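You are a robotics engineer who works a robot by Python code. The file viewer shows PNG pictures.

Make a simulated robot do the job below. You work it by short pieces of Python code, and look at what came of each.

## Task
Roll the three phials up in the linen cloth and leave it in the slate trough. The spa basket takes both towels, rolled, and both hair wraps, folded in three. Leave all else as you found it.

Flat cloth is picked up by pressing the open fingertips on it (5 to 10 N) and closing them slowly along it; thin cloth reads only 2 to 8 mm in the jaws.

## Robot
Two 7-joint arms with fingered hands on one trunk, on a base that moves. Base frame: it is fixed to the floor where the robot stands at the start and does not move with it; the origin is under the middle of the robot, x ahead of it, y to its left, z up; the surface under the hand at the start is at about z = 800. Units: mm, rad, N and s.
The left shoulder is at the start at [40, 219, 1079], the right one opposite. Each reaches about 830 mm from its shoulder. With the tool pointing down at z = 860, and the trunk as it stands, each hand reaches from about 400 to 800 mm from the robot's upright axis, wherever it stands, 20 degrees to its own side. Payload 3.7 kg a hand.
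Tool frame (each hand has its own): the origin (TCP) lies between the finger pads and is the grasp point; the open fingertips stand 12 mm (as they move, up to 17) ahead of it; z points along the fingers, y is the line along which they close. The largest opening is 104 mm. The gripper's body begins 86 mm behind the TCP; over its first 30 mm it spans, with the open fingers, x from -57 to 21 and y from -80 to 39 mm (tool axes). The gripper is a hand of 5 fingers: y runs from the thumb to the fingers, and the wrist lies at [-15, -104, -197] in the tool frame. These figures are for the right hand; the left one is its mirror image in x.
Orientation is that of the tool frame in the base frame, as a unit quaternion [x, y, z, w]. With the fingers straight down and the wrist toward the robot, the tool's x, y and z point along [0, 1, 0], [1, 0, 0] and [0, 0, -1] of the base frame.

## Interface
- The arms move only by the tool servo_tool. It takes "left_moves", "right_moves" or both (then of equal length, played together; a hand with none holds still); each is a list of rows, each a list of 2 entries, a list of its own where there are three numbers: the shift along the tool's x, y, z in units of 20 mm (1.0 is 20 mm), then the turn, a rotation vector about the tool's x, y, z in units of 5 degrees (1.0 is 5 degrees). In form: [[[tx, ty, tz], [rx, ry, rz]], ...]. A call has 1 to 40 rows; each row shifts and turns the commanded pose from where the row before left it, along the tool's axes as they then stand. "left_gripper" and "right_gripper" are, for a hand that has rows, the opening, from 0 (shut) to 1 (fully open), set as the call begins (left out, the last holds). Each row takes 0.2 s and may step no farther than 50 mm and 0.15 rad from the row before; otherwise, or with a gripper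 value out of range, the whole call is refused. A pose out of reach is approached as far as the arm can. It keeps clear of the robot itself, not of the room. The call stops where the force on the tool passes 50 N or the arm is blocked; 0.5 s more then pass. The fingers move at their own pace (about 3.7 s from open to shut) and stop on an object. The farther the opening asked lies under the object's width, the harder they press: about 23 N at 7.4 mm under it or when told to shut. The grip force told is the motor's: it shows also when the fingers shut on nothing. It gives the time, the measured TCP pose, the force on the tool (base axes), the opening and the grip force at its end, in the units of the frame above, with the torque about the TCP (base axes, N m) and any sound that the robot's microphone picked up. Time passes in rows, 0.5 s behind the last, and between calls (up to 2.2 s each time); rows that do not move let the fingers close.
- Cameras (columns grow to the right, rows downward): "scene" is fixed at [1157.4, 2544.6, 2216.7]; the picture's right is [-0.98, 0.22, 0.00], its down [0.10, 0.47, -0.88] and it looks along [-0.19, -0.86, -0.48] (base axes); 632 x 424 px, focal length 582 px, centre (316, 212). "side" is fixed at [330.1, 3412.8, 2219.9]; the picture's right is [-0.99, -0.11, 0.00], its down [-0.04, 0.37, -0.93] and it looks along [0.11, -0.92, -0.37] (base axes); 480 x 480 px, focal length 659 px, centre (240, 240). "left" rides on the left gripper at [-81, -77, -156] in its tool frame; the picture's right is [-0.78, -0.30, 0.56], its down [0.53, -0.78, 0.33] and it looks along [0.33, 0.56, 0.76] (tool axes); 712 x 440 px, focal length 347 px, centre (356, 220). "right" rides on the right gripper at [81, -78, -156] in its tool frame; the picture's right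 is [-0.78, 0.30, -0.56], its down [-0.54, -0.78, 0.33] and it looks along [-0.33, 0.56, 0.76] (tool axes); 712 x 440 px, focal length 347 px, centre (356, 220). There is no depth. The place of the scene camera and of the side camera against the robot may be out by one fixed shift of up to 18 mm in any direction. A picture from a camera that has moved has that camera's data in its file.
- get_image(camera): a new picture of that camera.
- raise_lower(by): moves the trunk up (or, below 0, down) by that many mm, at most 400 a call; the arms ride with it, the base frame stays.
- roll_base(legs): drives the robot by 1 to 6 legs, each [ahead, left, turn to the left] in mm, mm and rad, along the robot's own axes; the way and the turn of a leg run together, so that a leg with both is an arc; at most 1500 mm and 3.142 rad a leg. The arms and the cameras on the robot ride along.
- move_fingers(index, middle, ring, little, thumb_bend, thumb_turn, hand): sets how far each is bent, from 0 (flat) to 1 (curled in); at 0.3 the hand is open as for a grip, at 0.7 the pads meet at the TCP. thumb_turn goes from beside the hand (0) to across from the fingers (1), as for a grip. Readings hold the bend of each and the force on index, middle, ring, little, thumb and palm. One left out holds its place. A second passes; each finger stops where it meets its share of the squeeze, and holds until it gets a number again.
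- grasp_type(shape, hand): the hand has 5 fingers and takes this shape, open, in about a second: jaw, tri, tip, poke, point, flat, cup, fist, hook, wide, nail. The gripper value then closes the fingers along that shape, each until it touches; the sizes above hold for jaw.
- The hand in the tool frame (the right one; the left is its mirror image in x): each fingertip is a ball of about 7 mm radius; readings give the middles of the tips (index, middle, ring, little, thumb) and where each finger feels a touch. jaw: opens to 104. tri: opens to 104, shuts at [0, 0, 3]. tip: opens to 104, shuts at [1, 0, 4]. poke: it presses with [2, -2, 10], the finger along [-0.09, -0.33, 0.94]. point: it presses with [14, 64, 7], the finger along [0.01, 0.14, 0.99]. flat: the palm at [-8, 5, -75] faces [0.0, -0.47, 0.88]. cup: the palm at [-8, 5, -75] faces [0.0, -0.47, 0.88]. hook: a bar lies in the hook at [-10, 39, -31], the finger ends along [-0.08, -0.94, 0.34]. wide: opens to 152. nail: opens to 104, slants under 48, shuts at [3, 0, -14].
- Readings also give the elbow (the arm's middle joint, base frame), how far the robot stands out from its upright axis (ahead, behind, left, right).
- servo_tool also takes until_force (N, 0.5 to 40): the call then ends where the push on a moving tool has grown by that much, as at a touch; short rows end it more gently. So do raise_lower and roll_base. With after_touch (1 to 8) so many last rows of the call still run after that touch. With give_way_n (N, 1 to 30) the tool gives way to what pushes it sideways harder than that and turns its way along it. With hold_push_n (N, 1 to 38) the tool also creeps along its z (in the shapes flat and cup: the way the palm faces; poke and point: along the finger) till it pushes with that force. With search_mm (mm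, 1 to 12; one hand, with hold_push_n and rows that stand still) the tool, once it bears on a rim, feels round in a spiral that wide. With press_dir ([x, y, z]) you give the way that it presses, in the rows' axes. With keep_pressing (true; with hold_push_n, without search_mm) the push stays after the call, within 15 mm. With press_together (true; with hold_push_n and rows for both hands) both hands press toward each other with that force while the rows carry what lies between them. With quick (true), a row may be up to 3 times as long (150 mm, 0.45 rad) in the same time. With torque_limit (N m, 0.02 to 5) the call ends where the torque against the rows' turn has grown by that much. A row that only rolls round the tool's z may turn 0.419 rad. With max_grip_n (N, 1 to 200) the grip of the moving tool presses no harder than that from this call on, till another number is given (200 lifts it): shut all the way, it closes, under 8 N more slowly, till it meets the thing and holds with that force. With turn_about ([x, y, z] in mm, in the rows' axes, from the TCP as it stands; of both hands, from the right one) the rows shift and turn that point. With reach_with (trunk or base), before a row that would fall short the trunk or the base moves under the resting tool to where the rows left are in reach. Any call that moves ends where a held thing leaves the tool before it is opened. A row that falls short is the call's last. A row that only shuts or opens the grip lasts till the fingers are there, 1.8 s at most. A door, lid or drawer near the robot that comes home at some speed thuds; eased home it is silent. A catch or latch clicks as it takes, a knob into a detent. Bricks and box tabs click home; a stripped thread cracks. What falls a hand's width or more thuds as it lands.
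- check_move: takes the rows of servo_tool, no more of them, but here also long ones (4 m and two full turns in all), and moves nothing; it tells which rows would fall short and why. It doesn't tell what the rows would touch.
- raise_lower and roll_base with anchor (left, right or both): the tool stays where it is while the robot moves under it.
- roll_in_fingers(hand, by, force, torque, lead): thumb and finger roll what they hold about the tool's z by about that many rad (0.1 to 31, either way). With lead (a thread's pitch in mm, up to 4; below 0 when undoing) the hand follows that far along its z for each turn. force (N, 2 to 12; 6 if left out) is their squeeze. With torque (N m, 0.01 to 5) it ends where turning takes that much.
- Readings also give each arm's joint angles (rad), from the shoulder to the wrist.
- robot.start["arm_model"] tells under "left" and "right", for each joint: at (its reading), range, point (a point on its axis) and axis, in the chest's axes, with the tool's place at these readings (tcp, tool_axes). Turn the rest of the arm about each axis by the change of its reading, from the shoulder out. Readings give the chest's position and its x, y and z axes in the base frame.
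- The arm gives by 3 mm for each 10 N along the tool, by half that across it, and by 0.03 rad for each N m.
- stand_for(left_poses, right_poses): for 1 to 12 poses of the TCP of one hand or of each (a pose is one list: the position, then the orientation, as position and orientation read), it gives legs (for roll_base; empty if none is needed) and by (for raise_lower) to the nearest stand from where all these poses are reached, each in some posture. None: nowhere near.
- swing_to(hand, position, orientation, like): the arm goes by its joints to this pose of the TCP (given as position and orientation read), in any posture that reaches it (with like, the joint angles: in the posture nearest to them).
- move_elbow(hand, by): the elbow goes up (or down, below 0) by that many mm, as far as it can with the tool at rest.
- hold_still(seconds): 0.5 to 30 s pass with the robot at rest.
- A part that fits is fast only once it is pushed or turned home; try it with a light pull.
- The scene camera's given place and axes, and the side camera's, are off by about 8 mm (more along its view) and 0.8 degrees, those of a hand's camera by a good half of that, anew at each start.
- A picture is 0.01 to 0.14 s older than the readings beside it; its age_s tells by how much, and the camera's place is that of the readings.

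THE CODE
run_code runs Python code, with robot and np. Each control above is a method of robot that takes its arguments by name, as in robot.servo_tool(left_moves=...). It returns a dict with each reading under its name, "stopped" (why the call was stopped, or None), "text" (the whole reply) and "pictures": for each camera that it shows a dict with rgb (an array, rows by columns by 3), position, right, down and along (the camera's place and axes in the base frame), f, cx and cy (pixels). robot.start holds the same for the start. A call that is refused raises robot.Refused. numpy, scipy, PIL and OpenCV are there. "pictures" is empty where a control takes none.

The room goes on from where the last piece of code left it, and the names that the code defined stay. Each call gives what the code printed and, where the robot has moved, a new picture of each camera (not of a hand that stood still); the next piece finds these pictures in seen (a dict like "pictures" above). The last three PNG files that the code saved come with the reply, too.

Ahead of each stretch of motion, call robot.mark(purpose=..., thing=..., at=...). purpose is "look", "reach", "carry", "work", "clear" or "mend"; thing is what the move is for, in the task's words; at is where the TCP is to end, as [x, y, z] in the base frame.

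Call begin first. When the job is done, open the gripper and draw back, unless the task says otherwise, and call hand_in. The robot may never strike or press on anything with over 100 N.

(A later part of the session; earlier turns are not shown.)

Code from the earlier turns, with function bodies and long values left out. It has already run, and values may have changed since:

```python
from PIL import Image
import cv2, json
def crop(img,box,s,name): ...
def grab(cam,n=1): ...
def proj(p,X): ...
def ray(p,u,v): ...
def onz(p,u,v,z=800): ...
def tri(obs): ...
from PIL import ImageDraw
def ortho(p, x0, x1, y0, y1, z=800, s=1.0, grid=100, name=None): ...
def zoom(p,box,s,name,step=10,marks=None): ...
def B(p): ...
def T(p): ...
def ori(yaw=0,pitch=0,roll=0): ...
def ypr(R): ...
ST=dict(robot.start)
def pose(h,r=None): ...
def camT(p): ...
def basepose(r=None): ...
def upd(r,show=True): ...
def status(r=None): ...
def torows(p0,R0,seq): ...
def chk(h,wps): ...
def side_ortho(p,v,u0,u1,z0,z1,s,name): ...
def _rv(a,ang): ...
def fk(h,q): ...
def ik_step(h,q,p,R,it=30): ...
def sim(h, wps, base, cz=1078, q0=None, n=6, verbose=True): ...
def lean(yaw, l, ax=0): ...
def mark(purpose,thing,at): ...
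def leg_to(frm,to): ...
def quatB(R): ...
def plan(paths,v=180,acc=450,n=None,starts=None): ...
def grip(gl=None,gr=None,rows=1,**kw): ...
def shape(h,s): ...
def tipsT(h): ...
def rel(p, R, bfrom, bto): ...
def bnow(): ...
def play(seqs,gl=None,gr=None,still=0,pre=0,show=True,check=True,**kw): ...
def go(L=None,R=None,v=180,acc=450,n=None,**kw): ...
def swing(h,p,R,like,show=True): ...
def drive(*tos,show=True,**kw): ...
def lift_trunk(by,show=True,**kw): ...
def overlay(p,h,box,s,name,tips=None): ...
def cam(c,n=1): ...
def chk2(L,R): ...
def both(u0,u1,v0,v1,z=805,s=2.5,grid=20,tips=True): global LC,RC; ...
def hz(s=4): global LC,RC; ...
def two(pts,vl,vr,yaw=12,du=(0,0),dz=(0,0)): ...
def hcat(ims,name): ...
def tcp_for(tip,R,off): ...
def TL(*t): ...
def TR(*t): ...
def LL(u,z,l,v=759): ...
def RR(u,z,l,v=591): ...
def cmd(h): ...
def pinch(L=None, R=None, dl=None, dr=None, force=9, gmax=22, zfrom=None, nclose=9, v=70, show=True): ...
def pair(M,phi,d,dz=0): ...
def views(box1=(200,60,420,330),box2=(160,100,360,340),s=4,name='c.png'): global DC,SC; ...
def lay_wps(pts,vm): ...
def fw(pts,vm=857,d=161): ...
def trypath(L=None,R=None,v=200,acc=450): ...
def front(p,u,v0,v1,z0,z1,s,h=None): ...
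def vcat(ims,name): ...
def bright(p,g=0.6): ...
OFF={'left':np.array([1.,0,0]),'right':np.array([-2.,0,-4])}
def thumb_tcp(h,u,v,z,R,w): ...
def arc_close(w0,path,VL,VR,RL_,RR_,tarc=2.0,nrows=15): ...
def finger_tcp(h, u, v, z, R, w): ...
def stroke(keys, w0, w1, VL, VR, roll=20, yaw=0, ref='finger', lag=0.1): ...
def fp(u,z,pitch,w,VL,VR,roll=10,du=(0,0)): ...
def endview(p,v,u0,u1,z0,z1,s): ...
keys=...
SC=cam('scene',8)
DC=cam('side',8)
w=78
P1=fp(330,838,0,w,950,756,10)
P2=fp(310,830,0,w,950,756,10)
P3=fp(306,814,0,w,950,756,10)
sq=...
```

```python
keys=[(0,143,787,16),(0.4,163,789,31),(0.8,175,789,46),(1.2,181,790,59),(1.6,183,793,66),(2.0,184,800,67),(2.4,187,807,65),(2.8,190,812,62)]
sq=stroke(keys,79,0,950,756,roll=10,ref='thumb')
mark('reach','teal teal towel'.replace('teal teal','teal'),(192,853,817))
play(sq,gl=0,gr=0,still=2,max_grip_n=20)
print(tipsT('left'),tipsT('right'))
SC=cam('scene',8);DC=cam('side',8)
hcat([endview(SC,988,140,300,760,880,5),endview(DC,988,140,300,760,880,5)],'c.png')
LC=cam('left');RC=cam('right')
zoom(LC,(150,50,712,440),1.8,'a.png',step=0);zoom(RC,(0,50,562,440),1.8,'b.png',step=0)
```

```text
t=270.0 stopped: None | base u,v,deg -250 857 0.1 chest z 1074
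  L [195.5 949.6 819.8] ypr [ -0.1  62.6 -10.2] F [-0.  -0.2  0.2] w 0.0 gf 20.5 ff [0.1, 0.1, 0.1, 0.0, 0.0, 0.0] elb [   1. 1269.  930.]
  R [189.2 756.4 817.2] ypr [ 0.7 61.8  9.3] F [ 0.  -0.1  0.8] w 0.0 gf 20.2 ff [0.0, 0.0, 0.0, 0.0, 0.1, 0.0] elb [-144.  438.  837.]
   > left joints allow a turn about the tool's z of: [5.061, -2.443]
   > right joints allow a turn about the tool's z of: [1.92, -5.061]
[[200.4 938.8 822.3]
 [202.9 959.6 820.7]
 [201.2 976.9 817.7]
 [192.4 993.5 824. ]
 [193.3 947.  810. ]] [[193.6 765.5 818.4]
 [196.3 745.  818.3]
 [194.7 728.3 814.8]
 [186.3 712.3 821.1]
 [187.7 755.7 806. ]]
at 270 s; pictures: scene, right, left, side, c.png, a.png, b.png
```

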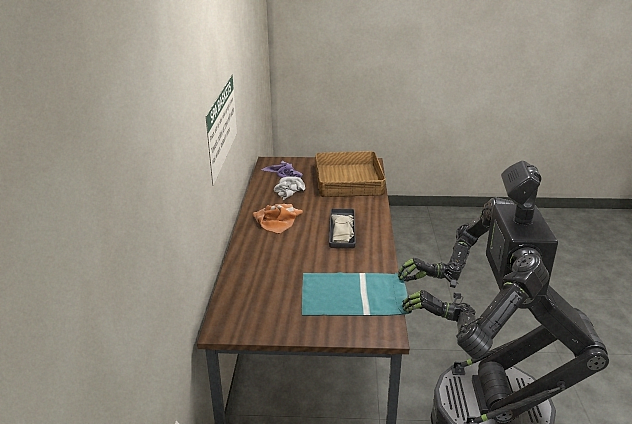

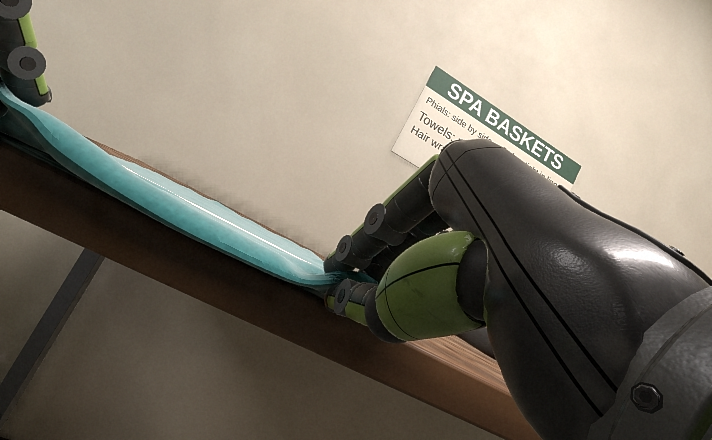

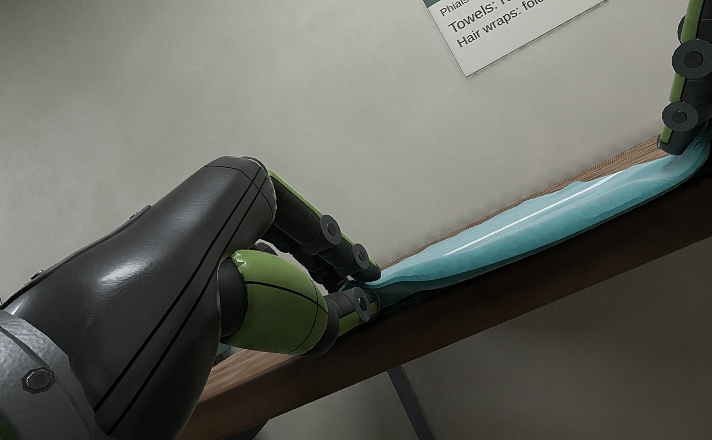

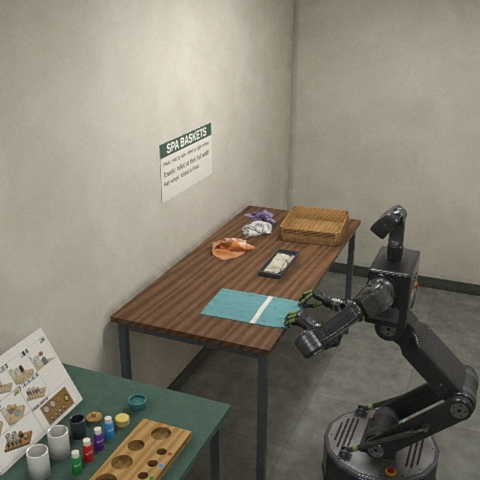

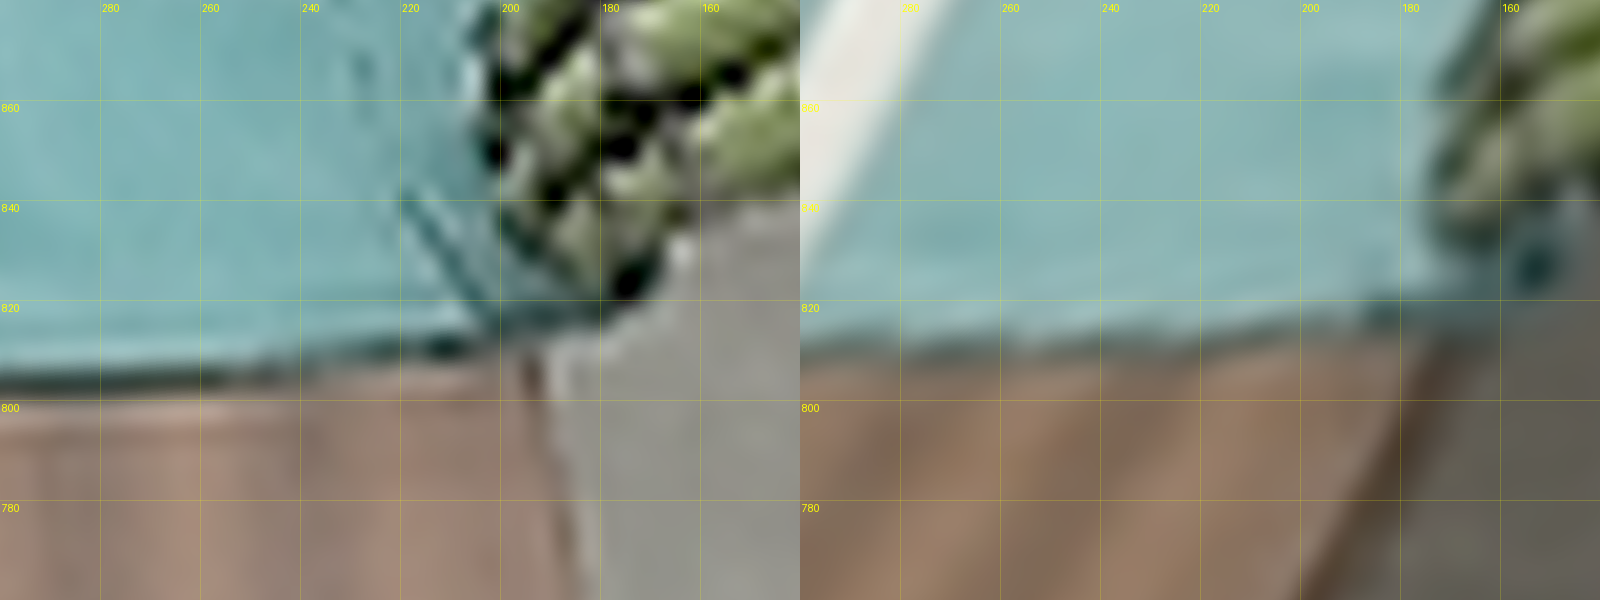

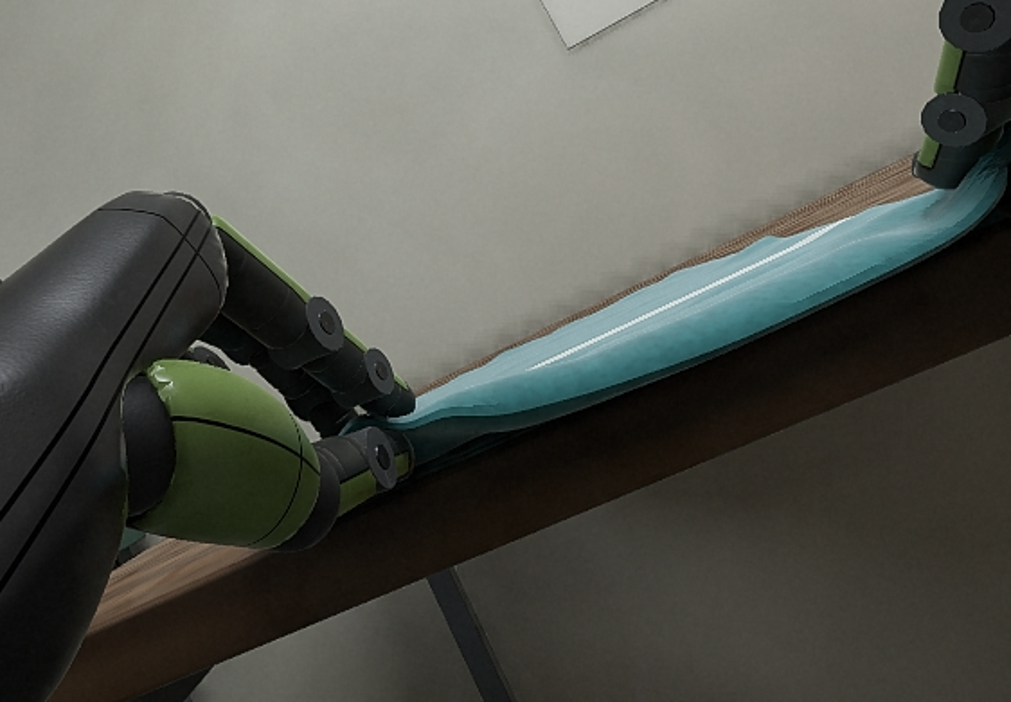

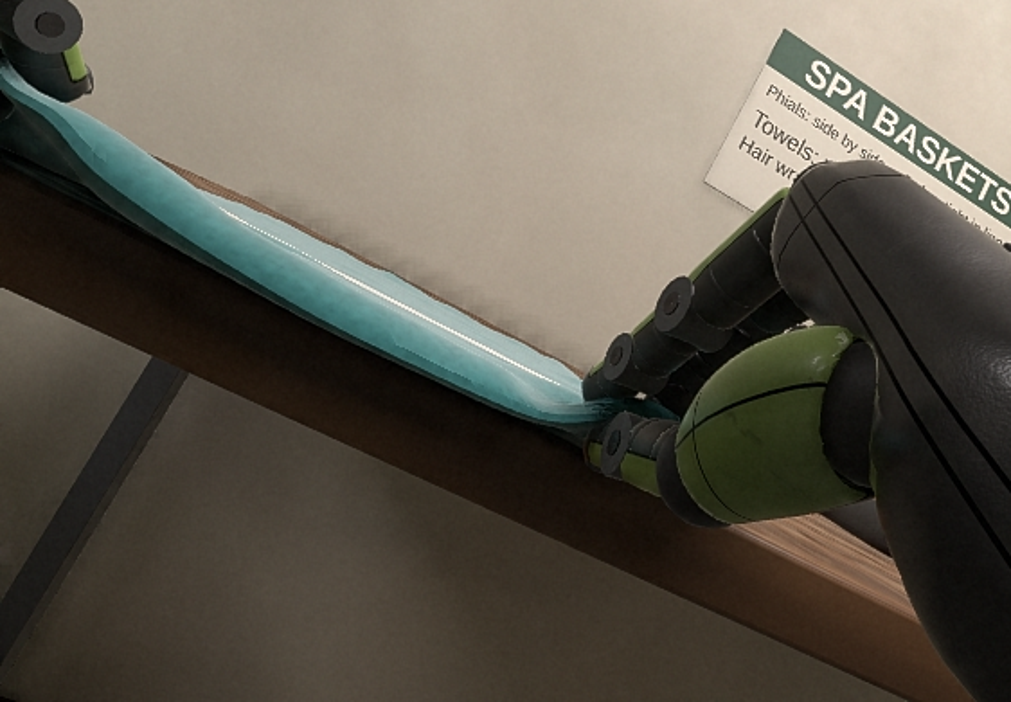

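```python
def tp(u,z,pitch,VL=951,VR=755,roll=10):
    return (np.array([u,VL,z])+OFF['left'],ori(0,pitch,-roll)),(np.array([u,VR,z])+OFF['right'],ori(0,pitch,roll))
def both_go(path,v=150,VL=951,VR=755,roll=10,**kw):
    W=[tp(*x,VL=VL,VR=VR,roll=roll) for x in path]
    return go(L=[x[0] for x in W],R=[x[1] for x in W],v=v,**kw)
mark('work','teal towel',(219,853,836))
b=bnow(); print(b)
drive((b[0]-55,b[1],b[2]))
both_go([(128,823,55),(140,840,30),(165,851,0),(195,846,-25),(219,836,-37)],VL=952,VR=754)
print(tipsT('left'),tipsT('right'))
SC=cam('scene',8);DC=cam('side',8)
hcat([endview(SC,988,140,300,760,880,5),endview(DC,988,140,300,760,880,5)],'c.png')
both(140,340,680,1020,815,3.0)
```

```text
(np.float64(-249.51864271790228), np.float64(857.1959909706857), np.float64(0.08850576757242981))
t=271.6 stopped: None | base u,v,deg -303 858 -0.0 chest z 1074
  L [139.1 949.5 820.3] ypr [ -0.4  62.6 -10. ] F [ 0.1 -0.4  0. ] w 0.0 gf 20.2 ff [0.0, 0.0, 0.1, 0.0, 0.0, 0.0] elb [ -54. 1269.  930.]
  R [133.2 756.5 817.9] ypr [ 0.7 61.8  9.3] F [0.  0.2 0.6] w 0.0 gf 19.8 ff [0.1, 0.0, 0.1, 0.0, 0.0, 0.0] elb [-199.  438.  837.]
t=275.9 stopped: None | base u,v,deg -303 858 -0.0 chest z 1074
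  L [224.4 951.  836.5] ypr [ -0.6 -36.2 -10.3] F [ 0.1 -2.6 -0.5] w 0.0 gf 20.1 ff [0.1, 0.1, 0.0, 0.1, 0.0, 0.0] elb [  32. 1195. 1055.]
  R [218.4 754.9 831.8] ypr [ -0.1 -37.3   9.7] F [-0.   2.1  0.7] w 0.0 gf 19.6 ff [0.1, 0.0, 0.0, 0.0, 0.0, 0.0] elb [ 19. 549. 959.]
   > left joints allow a turn about the tool's z of: [1.571, -1.222]
   > right joints allow a turn about the tool's z of: [1.222, -1.571]
[[226.  945.  829.3]
 [224.6 961.1 828.9]
 [221.7 978.3 831.2]
 [229.5 994.9 838.9]
 [215.1 950.5 839.2]] [[218.8 763.1 828.4]
 [218.4 745.5 826. ]
 [215.  726.8 826.9]
 [222.5 710.8 834.3]
 [206.7 754.4 836.1]]
at 276 s; pictures: scene, right, left, side, c.png, a.png, b.png
```

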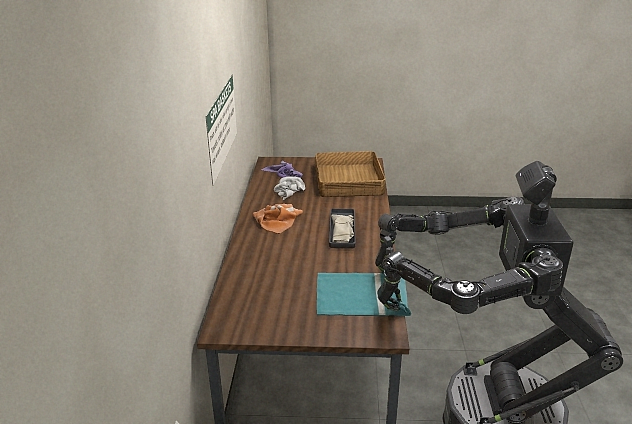

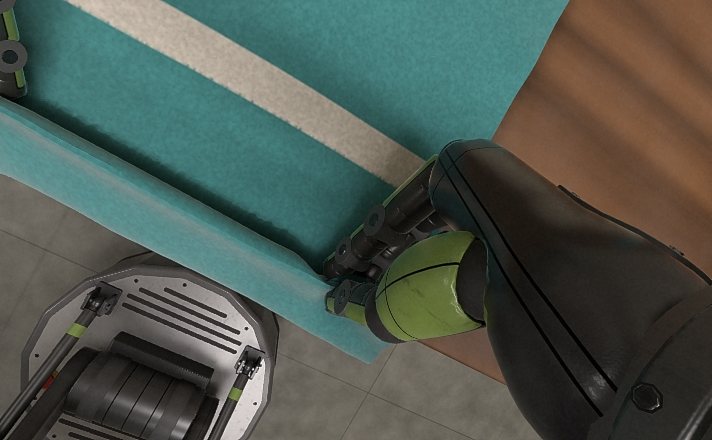

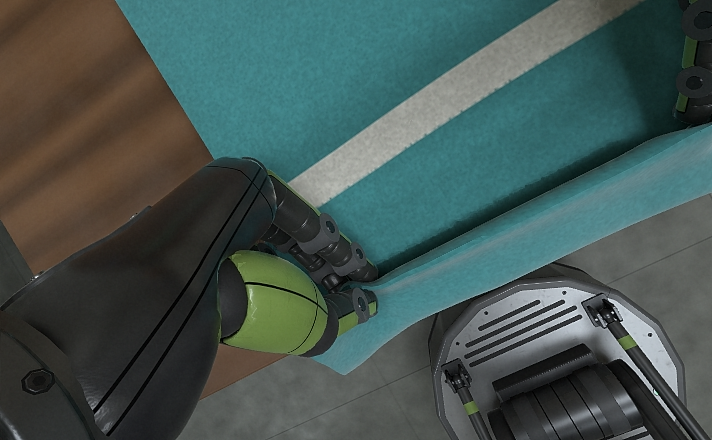

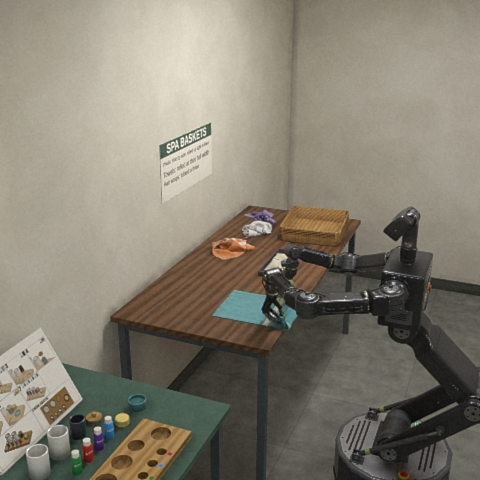

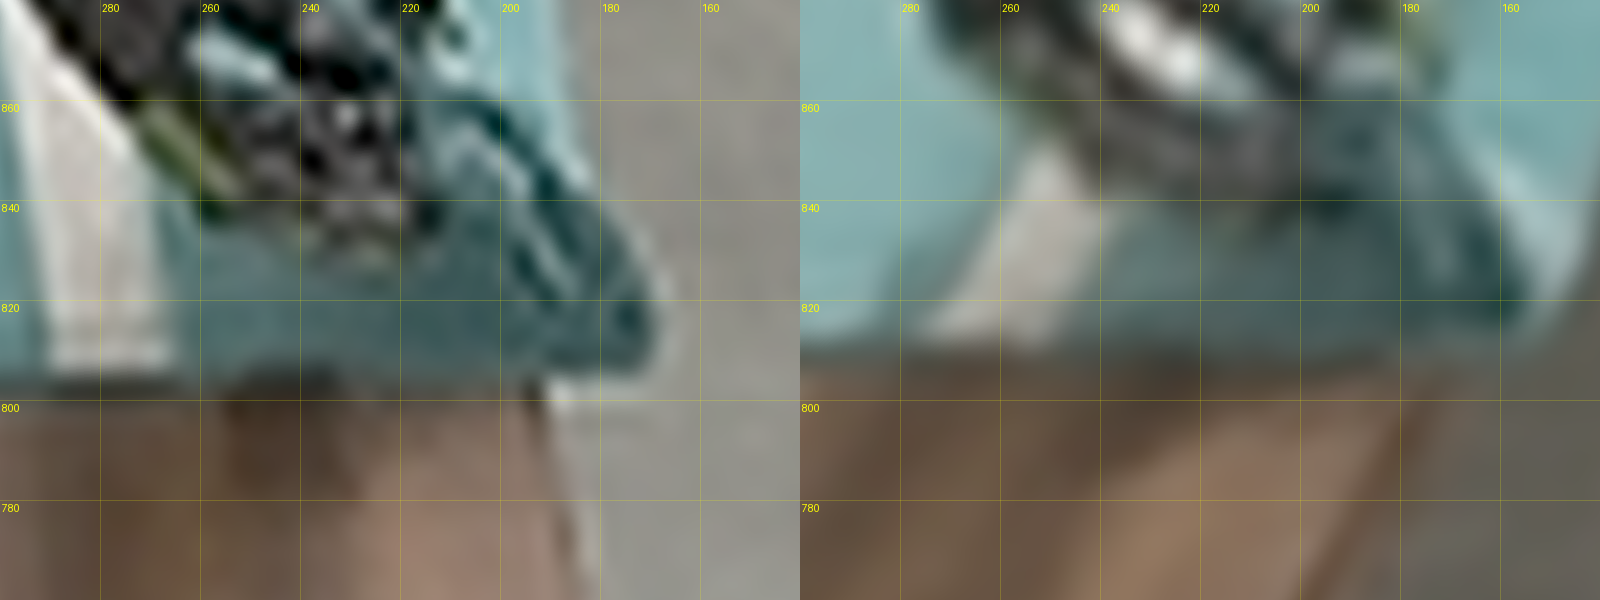

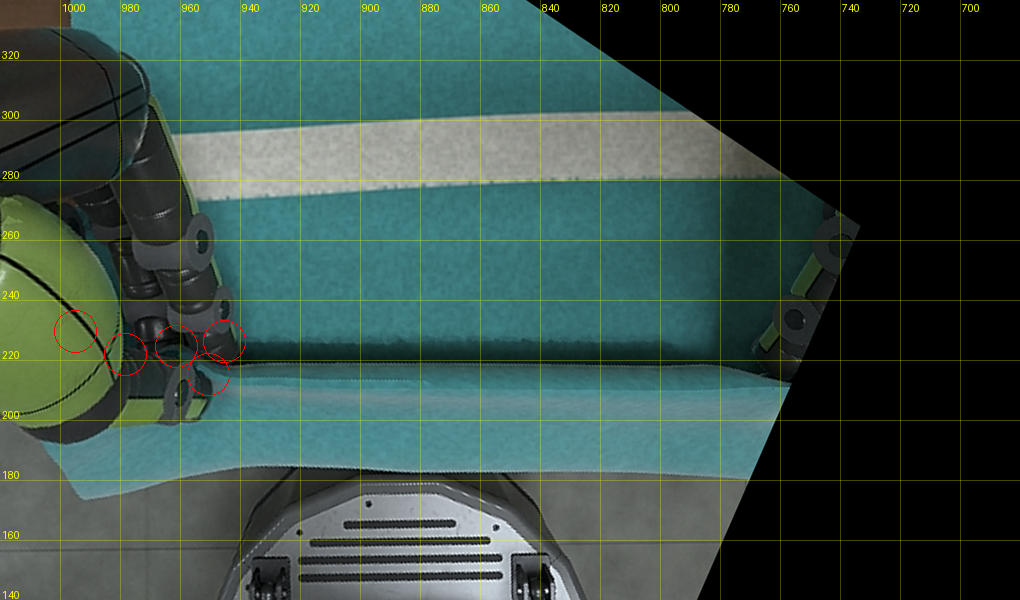

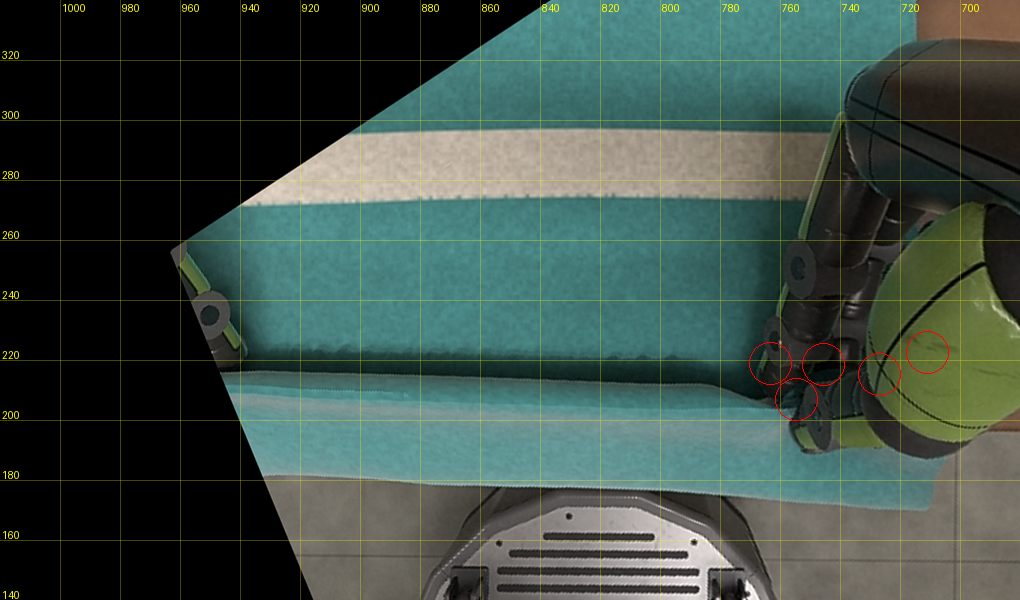

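```python
keys=[(0,210,839,-37),(0.2,216,838,-29),(0.4,222,837,-21),(0.6,224,836,-13),(0.8,224,835,-5),(1.0,223,834,2),(1.4,221,833,8),(2.0,220,833,12)]
sq=stroke(keys,0,60,951,755,roll=10,ref='thumb')
play(sq,gl=60/104,gr=60/104)
print(tipsT('left'),tipsT('right'))
def look_roll(uc=220,z=818):
    global SC,DC
    SC=cam('scene',8);DC=cam('side',8)
    hcat([endview(SC,988,uc-80,uc+80,770,890,5),endview(DC,988,uc-95,uc+65,775,895,5)],'c.png')
    both(uc-80,uc+120,680,1020,z,3.0)
look_roll()
```

```text
t=278.2 stopped: None | base u,v,deg -303 858 -0.0 chest z 1073
  L [261.2 950.7 843.5] ypr [ -0.4  12.4 -10.3] F [ 0.4 -0.7 -0.5] w 59.4 gf 0.0 ff [0.0, 0.0, 0.0, 0.1, 0.0, 0.0] elb [  -9. 1266. 1040.]
  R [254.8 755.1 840.6] ypr [ 0.2 11.6  9.8] F [0.2 0.1 0.9] w 58.7 gf 0.1 ff [0.0, 0.0, 0.1, 0.1, 0.0, 0.0] elb [-44. 479. 909.]
   > left joints allow a turn about the tool's z of: [0.698, -2.094]
   > right joints allow a turn about the tool's z of: [2.094, -3.665]
[[298.  943.3 848.9]
 [298.1 961.6 845.7]
 [298.5 977.6 847.1]
 [299.8 994.4 856.2]
 [224.3 950.5 832.7]] [[290.6 761.2 845.2]
 [291.7 744.9 842.7]
 [293.9 727.4 844.1]
 [293.  710.8 853.1]
 [217.5 755.9 830.1]]
at 278 s; pictures: scene, right, left, side, c.png, a.png, b.png
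```

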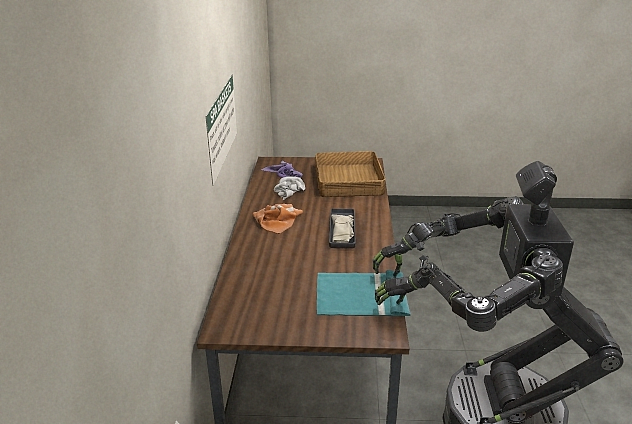

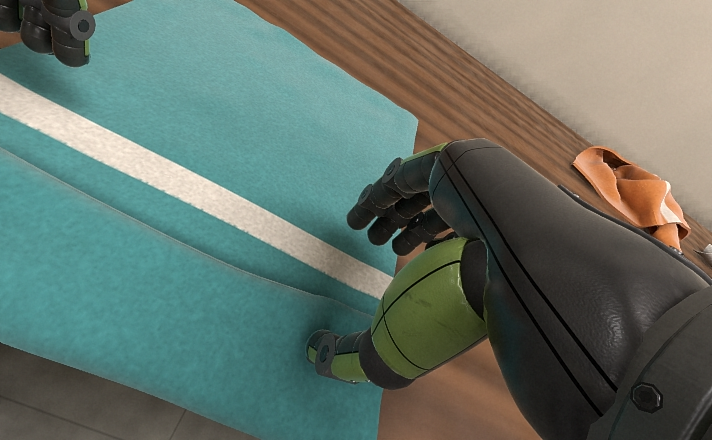

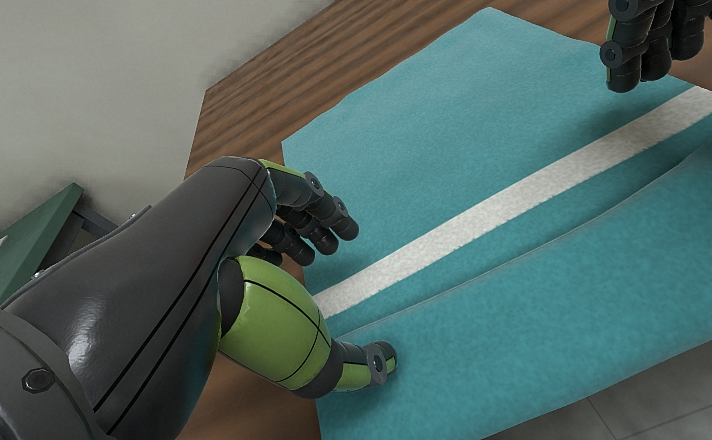

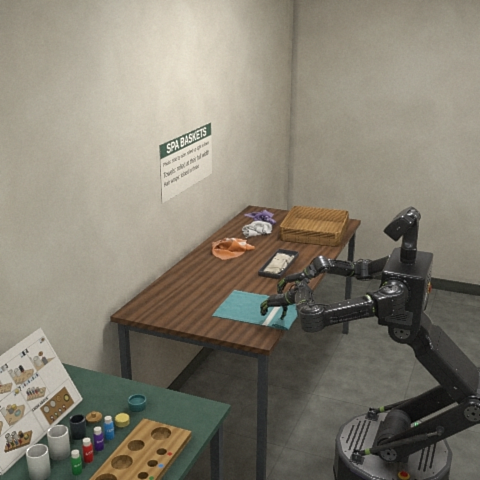

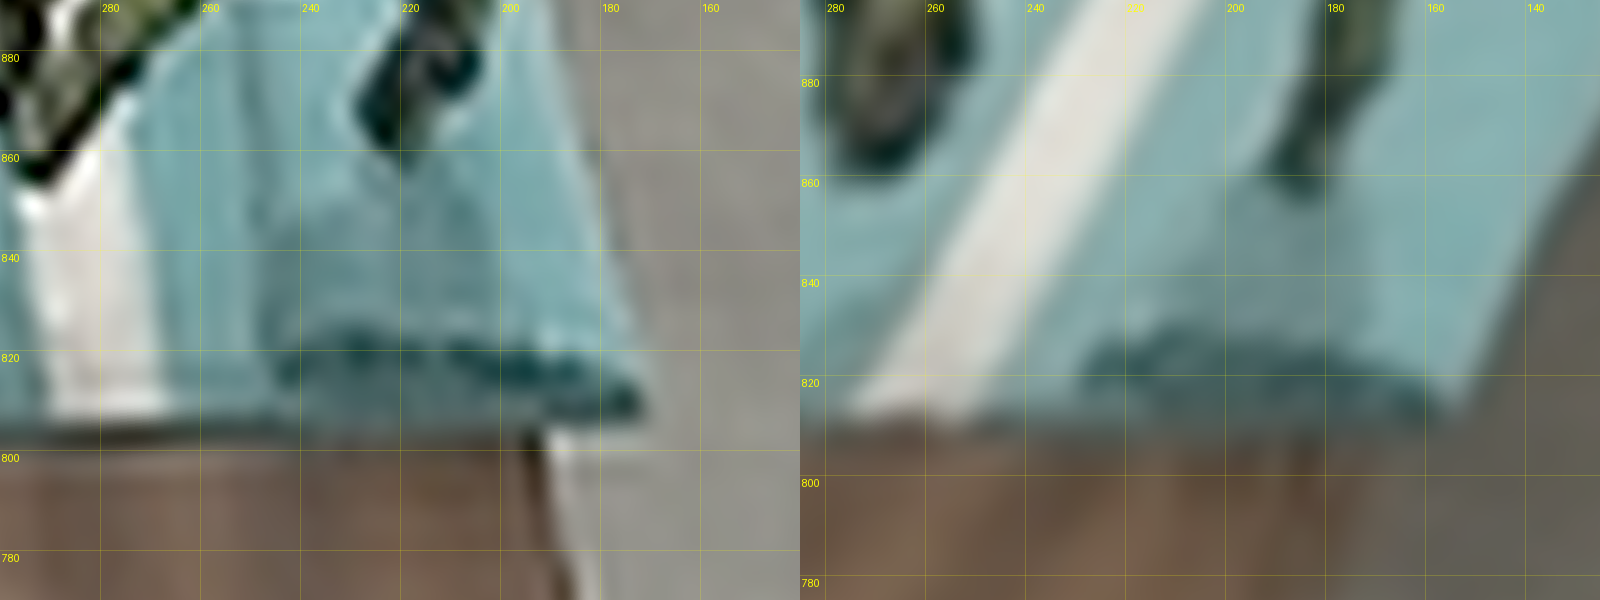

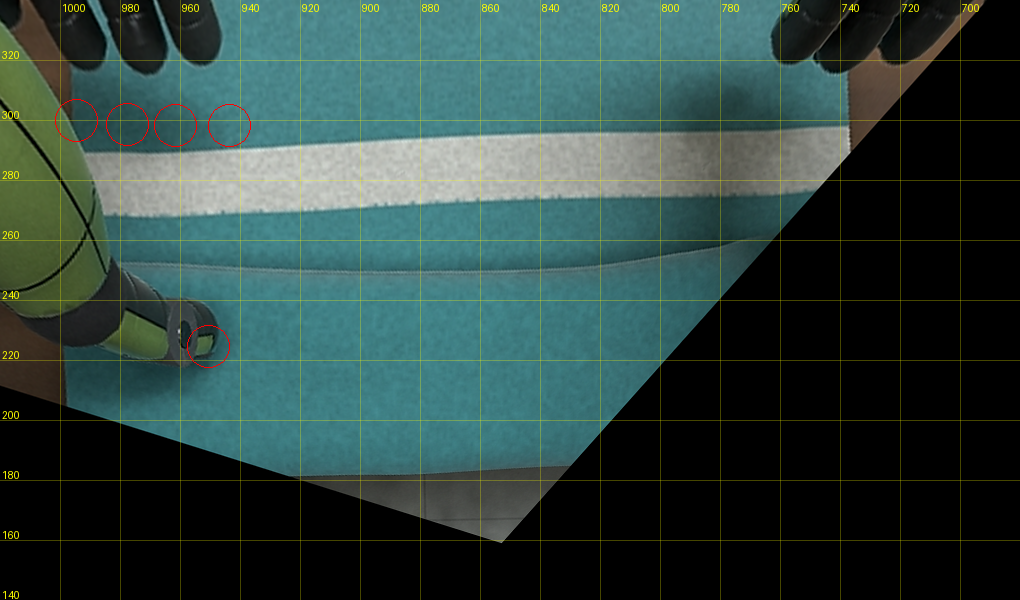

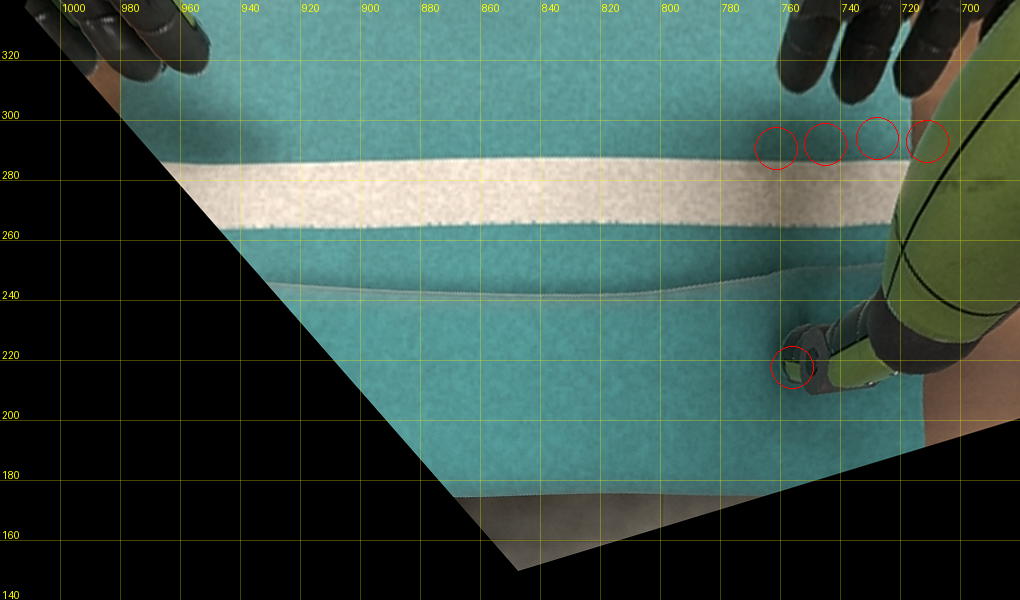

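```python
keys=[(0,219,833,12),(0.4,206,841,9),(0.8,182,839,7),(1.2,163,826,7),(1.6,159,808,8),(1.8,159,804,8)]
sq=stroke(keys,59,88,948,757,roll=10,ref='thumb')
mark('work','teal teal'.replace('teal teal','teal towel'),(195,853,815))
play(sq,gl=88/104,gr=88/104)
print(tipsT('left'),tipsT('right'))
keys=[(0,261,816,8),(0.4,252,816,9),(1.0,237,816,11),(1.6,224,816,14.5),(1.8,222,816,15)]
sq=stroke(keys,88,42,948,757,roll=10)
for k,(p,R) in enumerate(sq['left']):
    w=max(42,88-28*(0.2*(k+1)+0.1)); print(k,w,(p+R@[0,-(w/2+7.5),3]-OFF['left']).round(1))
play(sq,gl=42/104,gr=42/104)
print(tipsT('left'),tipsT('right'))
look_roll(200,825)
```

```text
t=280.3 stopped: None | base u,v,deg -303 858 -0.0 chest z 1074
  L [214.4 948.2 813.4] ypr [ -0.3   8.4 -10.2] F [ 0.1 -0.5 -0.2] w 87.8 gf 0.0 ff [0.1, 0.0, 0.0, 0.0, 0.1, 0.0] elb [ -16. 1273. 1030.]
  R [208.6 756.5 811.1] ypr [0.2 7.7 9.6] F [0.2 0.1 1.1] w 88.8 gf 0.0 ff [0.0, 0.1, 0.1, 0.1, 0.1, 0.0] elb [-63. 468. 897.]
   > left joints allow a turn about the tool's z of: [0.873, -1.92]
   > right joints allow a turn about the tool's z of: [1.92, -3.84]
[[264.6 941.5 817.7]
 [265.4 958.  814.9]
 [266.9 974.9 816.3]
 [263.7 992.5 828. ]
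 [163.3 947.5 803. ]] [[259.5 764.  814.6]
 [260.1 746.5 812.2]
 [260.4 729.1 812.7]
 [257.9 710.9 826.5]
 [157.2 757.3 802.1]]
0 79.6 [163.1 947.5 805. ]
1 74.0 [164.1 947.5 805. ]
2 68.4 [164.8 947.5 805.1]
3 62.8 [165.3 947.5 805.1]
4 57.199999999999996 [166.1 947.5 805.2]
5 51.599999999999994 [166.9 947.5 804.9]
6 45.99999999999999 [168.  947.5 804.7]
7 42 [168.6 947.5 804.7]
8 42 [166.7 947.5 804.2]
t=282.6 stopped: None | base u,v,deg -303 858 -0.0 chest z 1074
  L [198.6 948.2 814.7] ypr [-0.4 15.5 -9.9] F [ 0.5 -0.6  0. ] w 22.8 gf 1.6 ff [0.0, 0.0, 0.0, 0.0, 0.0, 0.0] elb [ -24. 1280. 1016.]
  R [192.7 756.9 811.9] ypr [ 0.1 15.   9.7] F [1.2 0.3 2.2] w 27.1 gf 0.6 ff [0.0, 0.0, 0.0, 0.1, 0.1, 0.1] elb [-84. 457. 886.]
   > left joints allow a turn about the tool's z of: [1.222, -1.745]
   > right joints allow a turn about the tool's z of: [0.873, -4.189]
[[218.  941.  816.9]
 [216.8 958.5 813.5]
 [212.9 976.4 812.7]
 [211.8 993.  823.4]
 [180.9 947.7 806.3]] [[211.6 764.  814. ]
 [212.3 747.5 811.9]
 [208.6 729.7 811.6]
 [207.6 712.5 820.6]
 [172.8 757.2 804.9]]
at 283 s; pictures: scene, right, left, side, c.png, a.png, b.png
```

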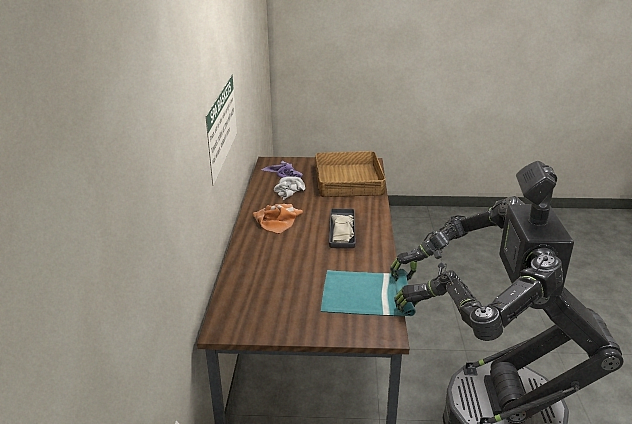

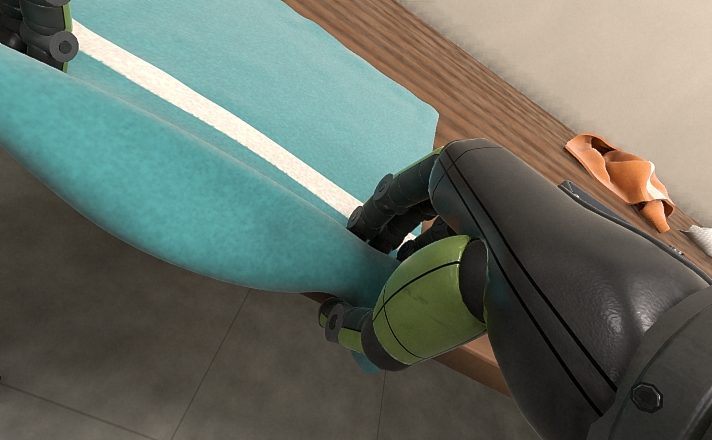

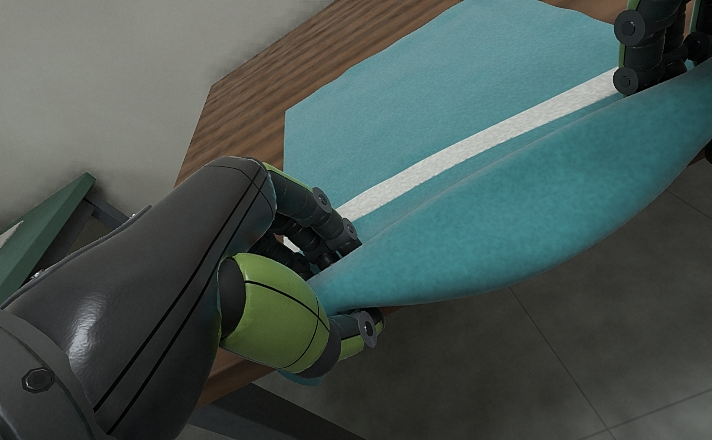

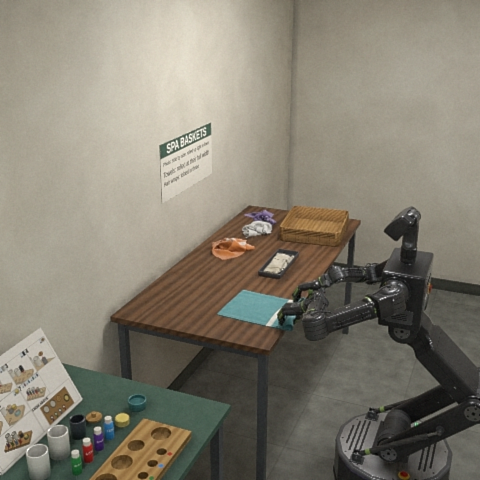

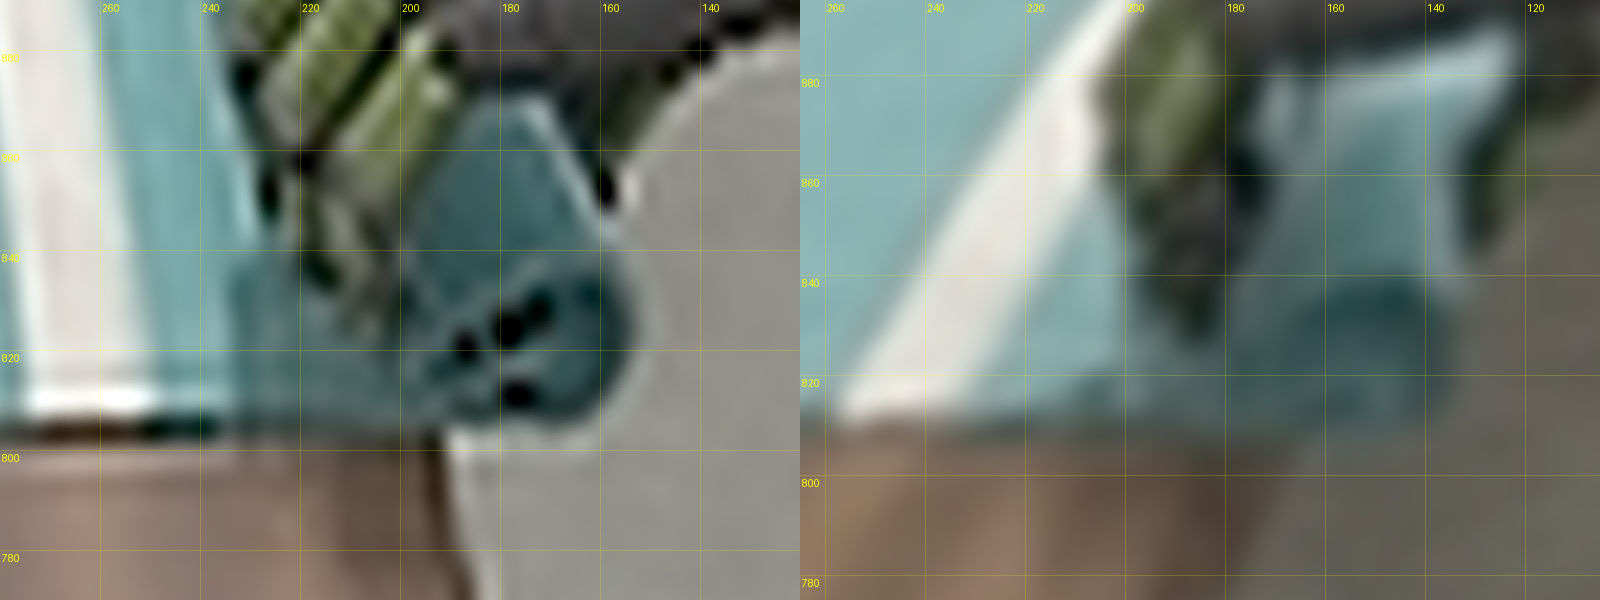

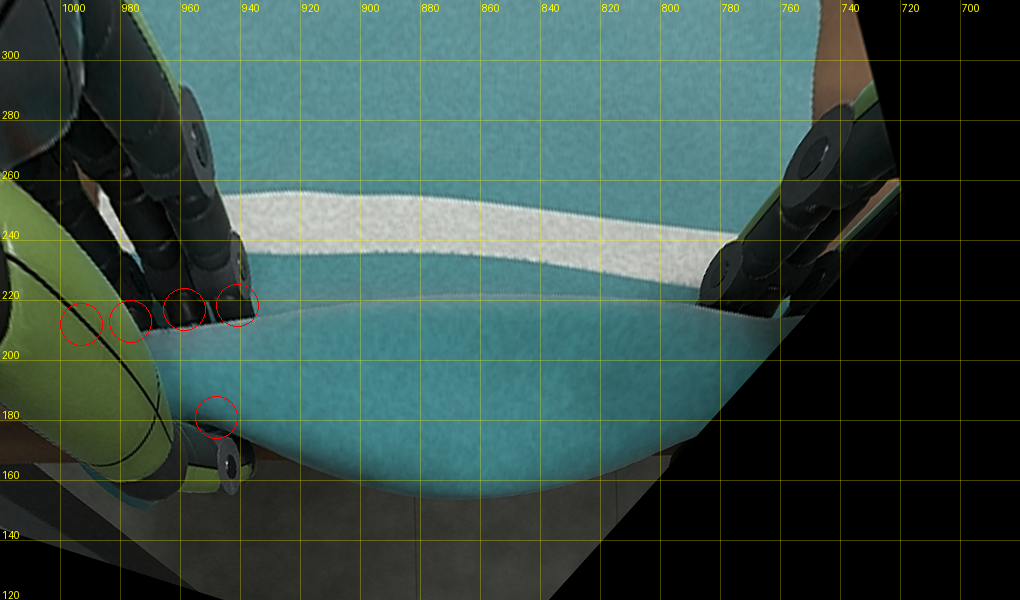

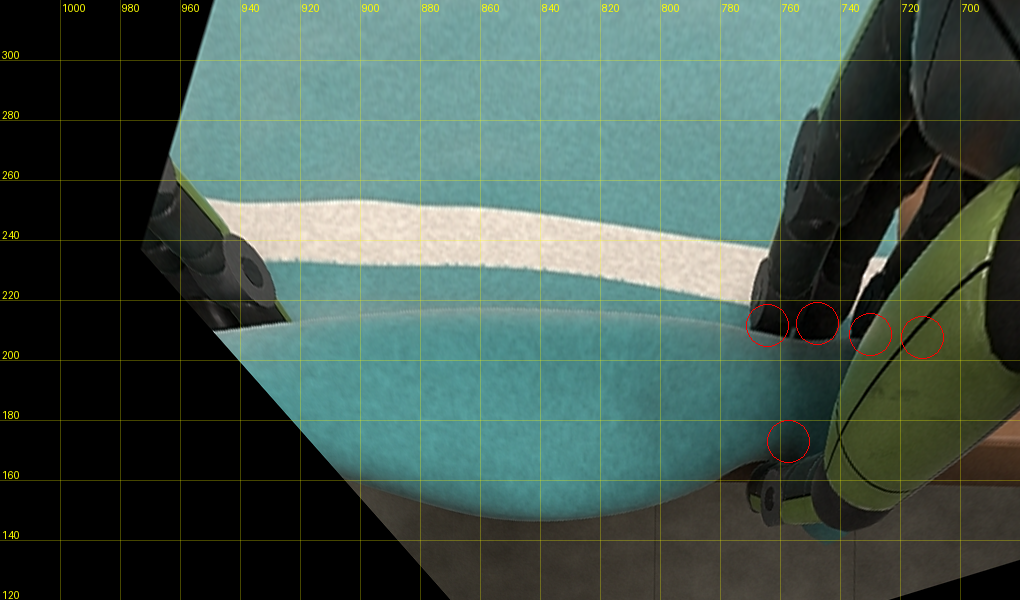

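```python
ortho(SC,130,560,660,1030,805,2.5,grid=20,name='c.png')
both(140,420,680,1020,806,2.5)
for k in ST: 
    if k.startswith('left_'): print(k,ST[k])
```

```text
left_position [438.7, 863.7, 814.7]
left_orientation [0.793, 0.588, 0.013, 0.159]
left_force [0.3, -0.7, 0.0]
left_wrist_torque [0.02, -0.04, 0.03]
left_grip_width 22.8
left_grip_force 1.6
left_shape jaw
left_bend [0.61, 0.63, 0.65, 0.66, 0.61, 1.0]
left_finger forces [0.0, 0.0, 0.0, 0.0, 0.0, 0.0]
left_fingertips [[-6.4, 19.4, 4.3], [11.4, 17.2, 4.1], [28.9, 13.1, 0.7], [43.4, 14.8, -12.6], [0.0, -19.2, 3.4]]
left_joint angles [1.335, 0.759, -1.669, 2.122, 0.353, -1.208, 1.669]
left_elbow [310.1, 1242.1, 1016.1]
left_mean force [-0.02, -0.33, 0.03]
left_touch [[-8.5, 9.8, 13.0], None, None, None, None]
at 283 s; pictures: c.png, a.png, b.png
```

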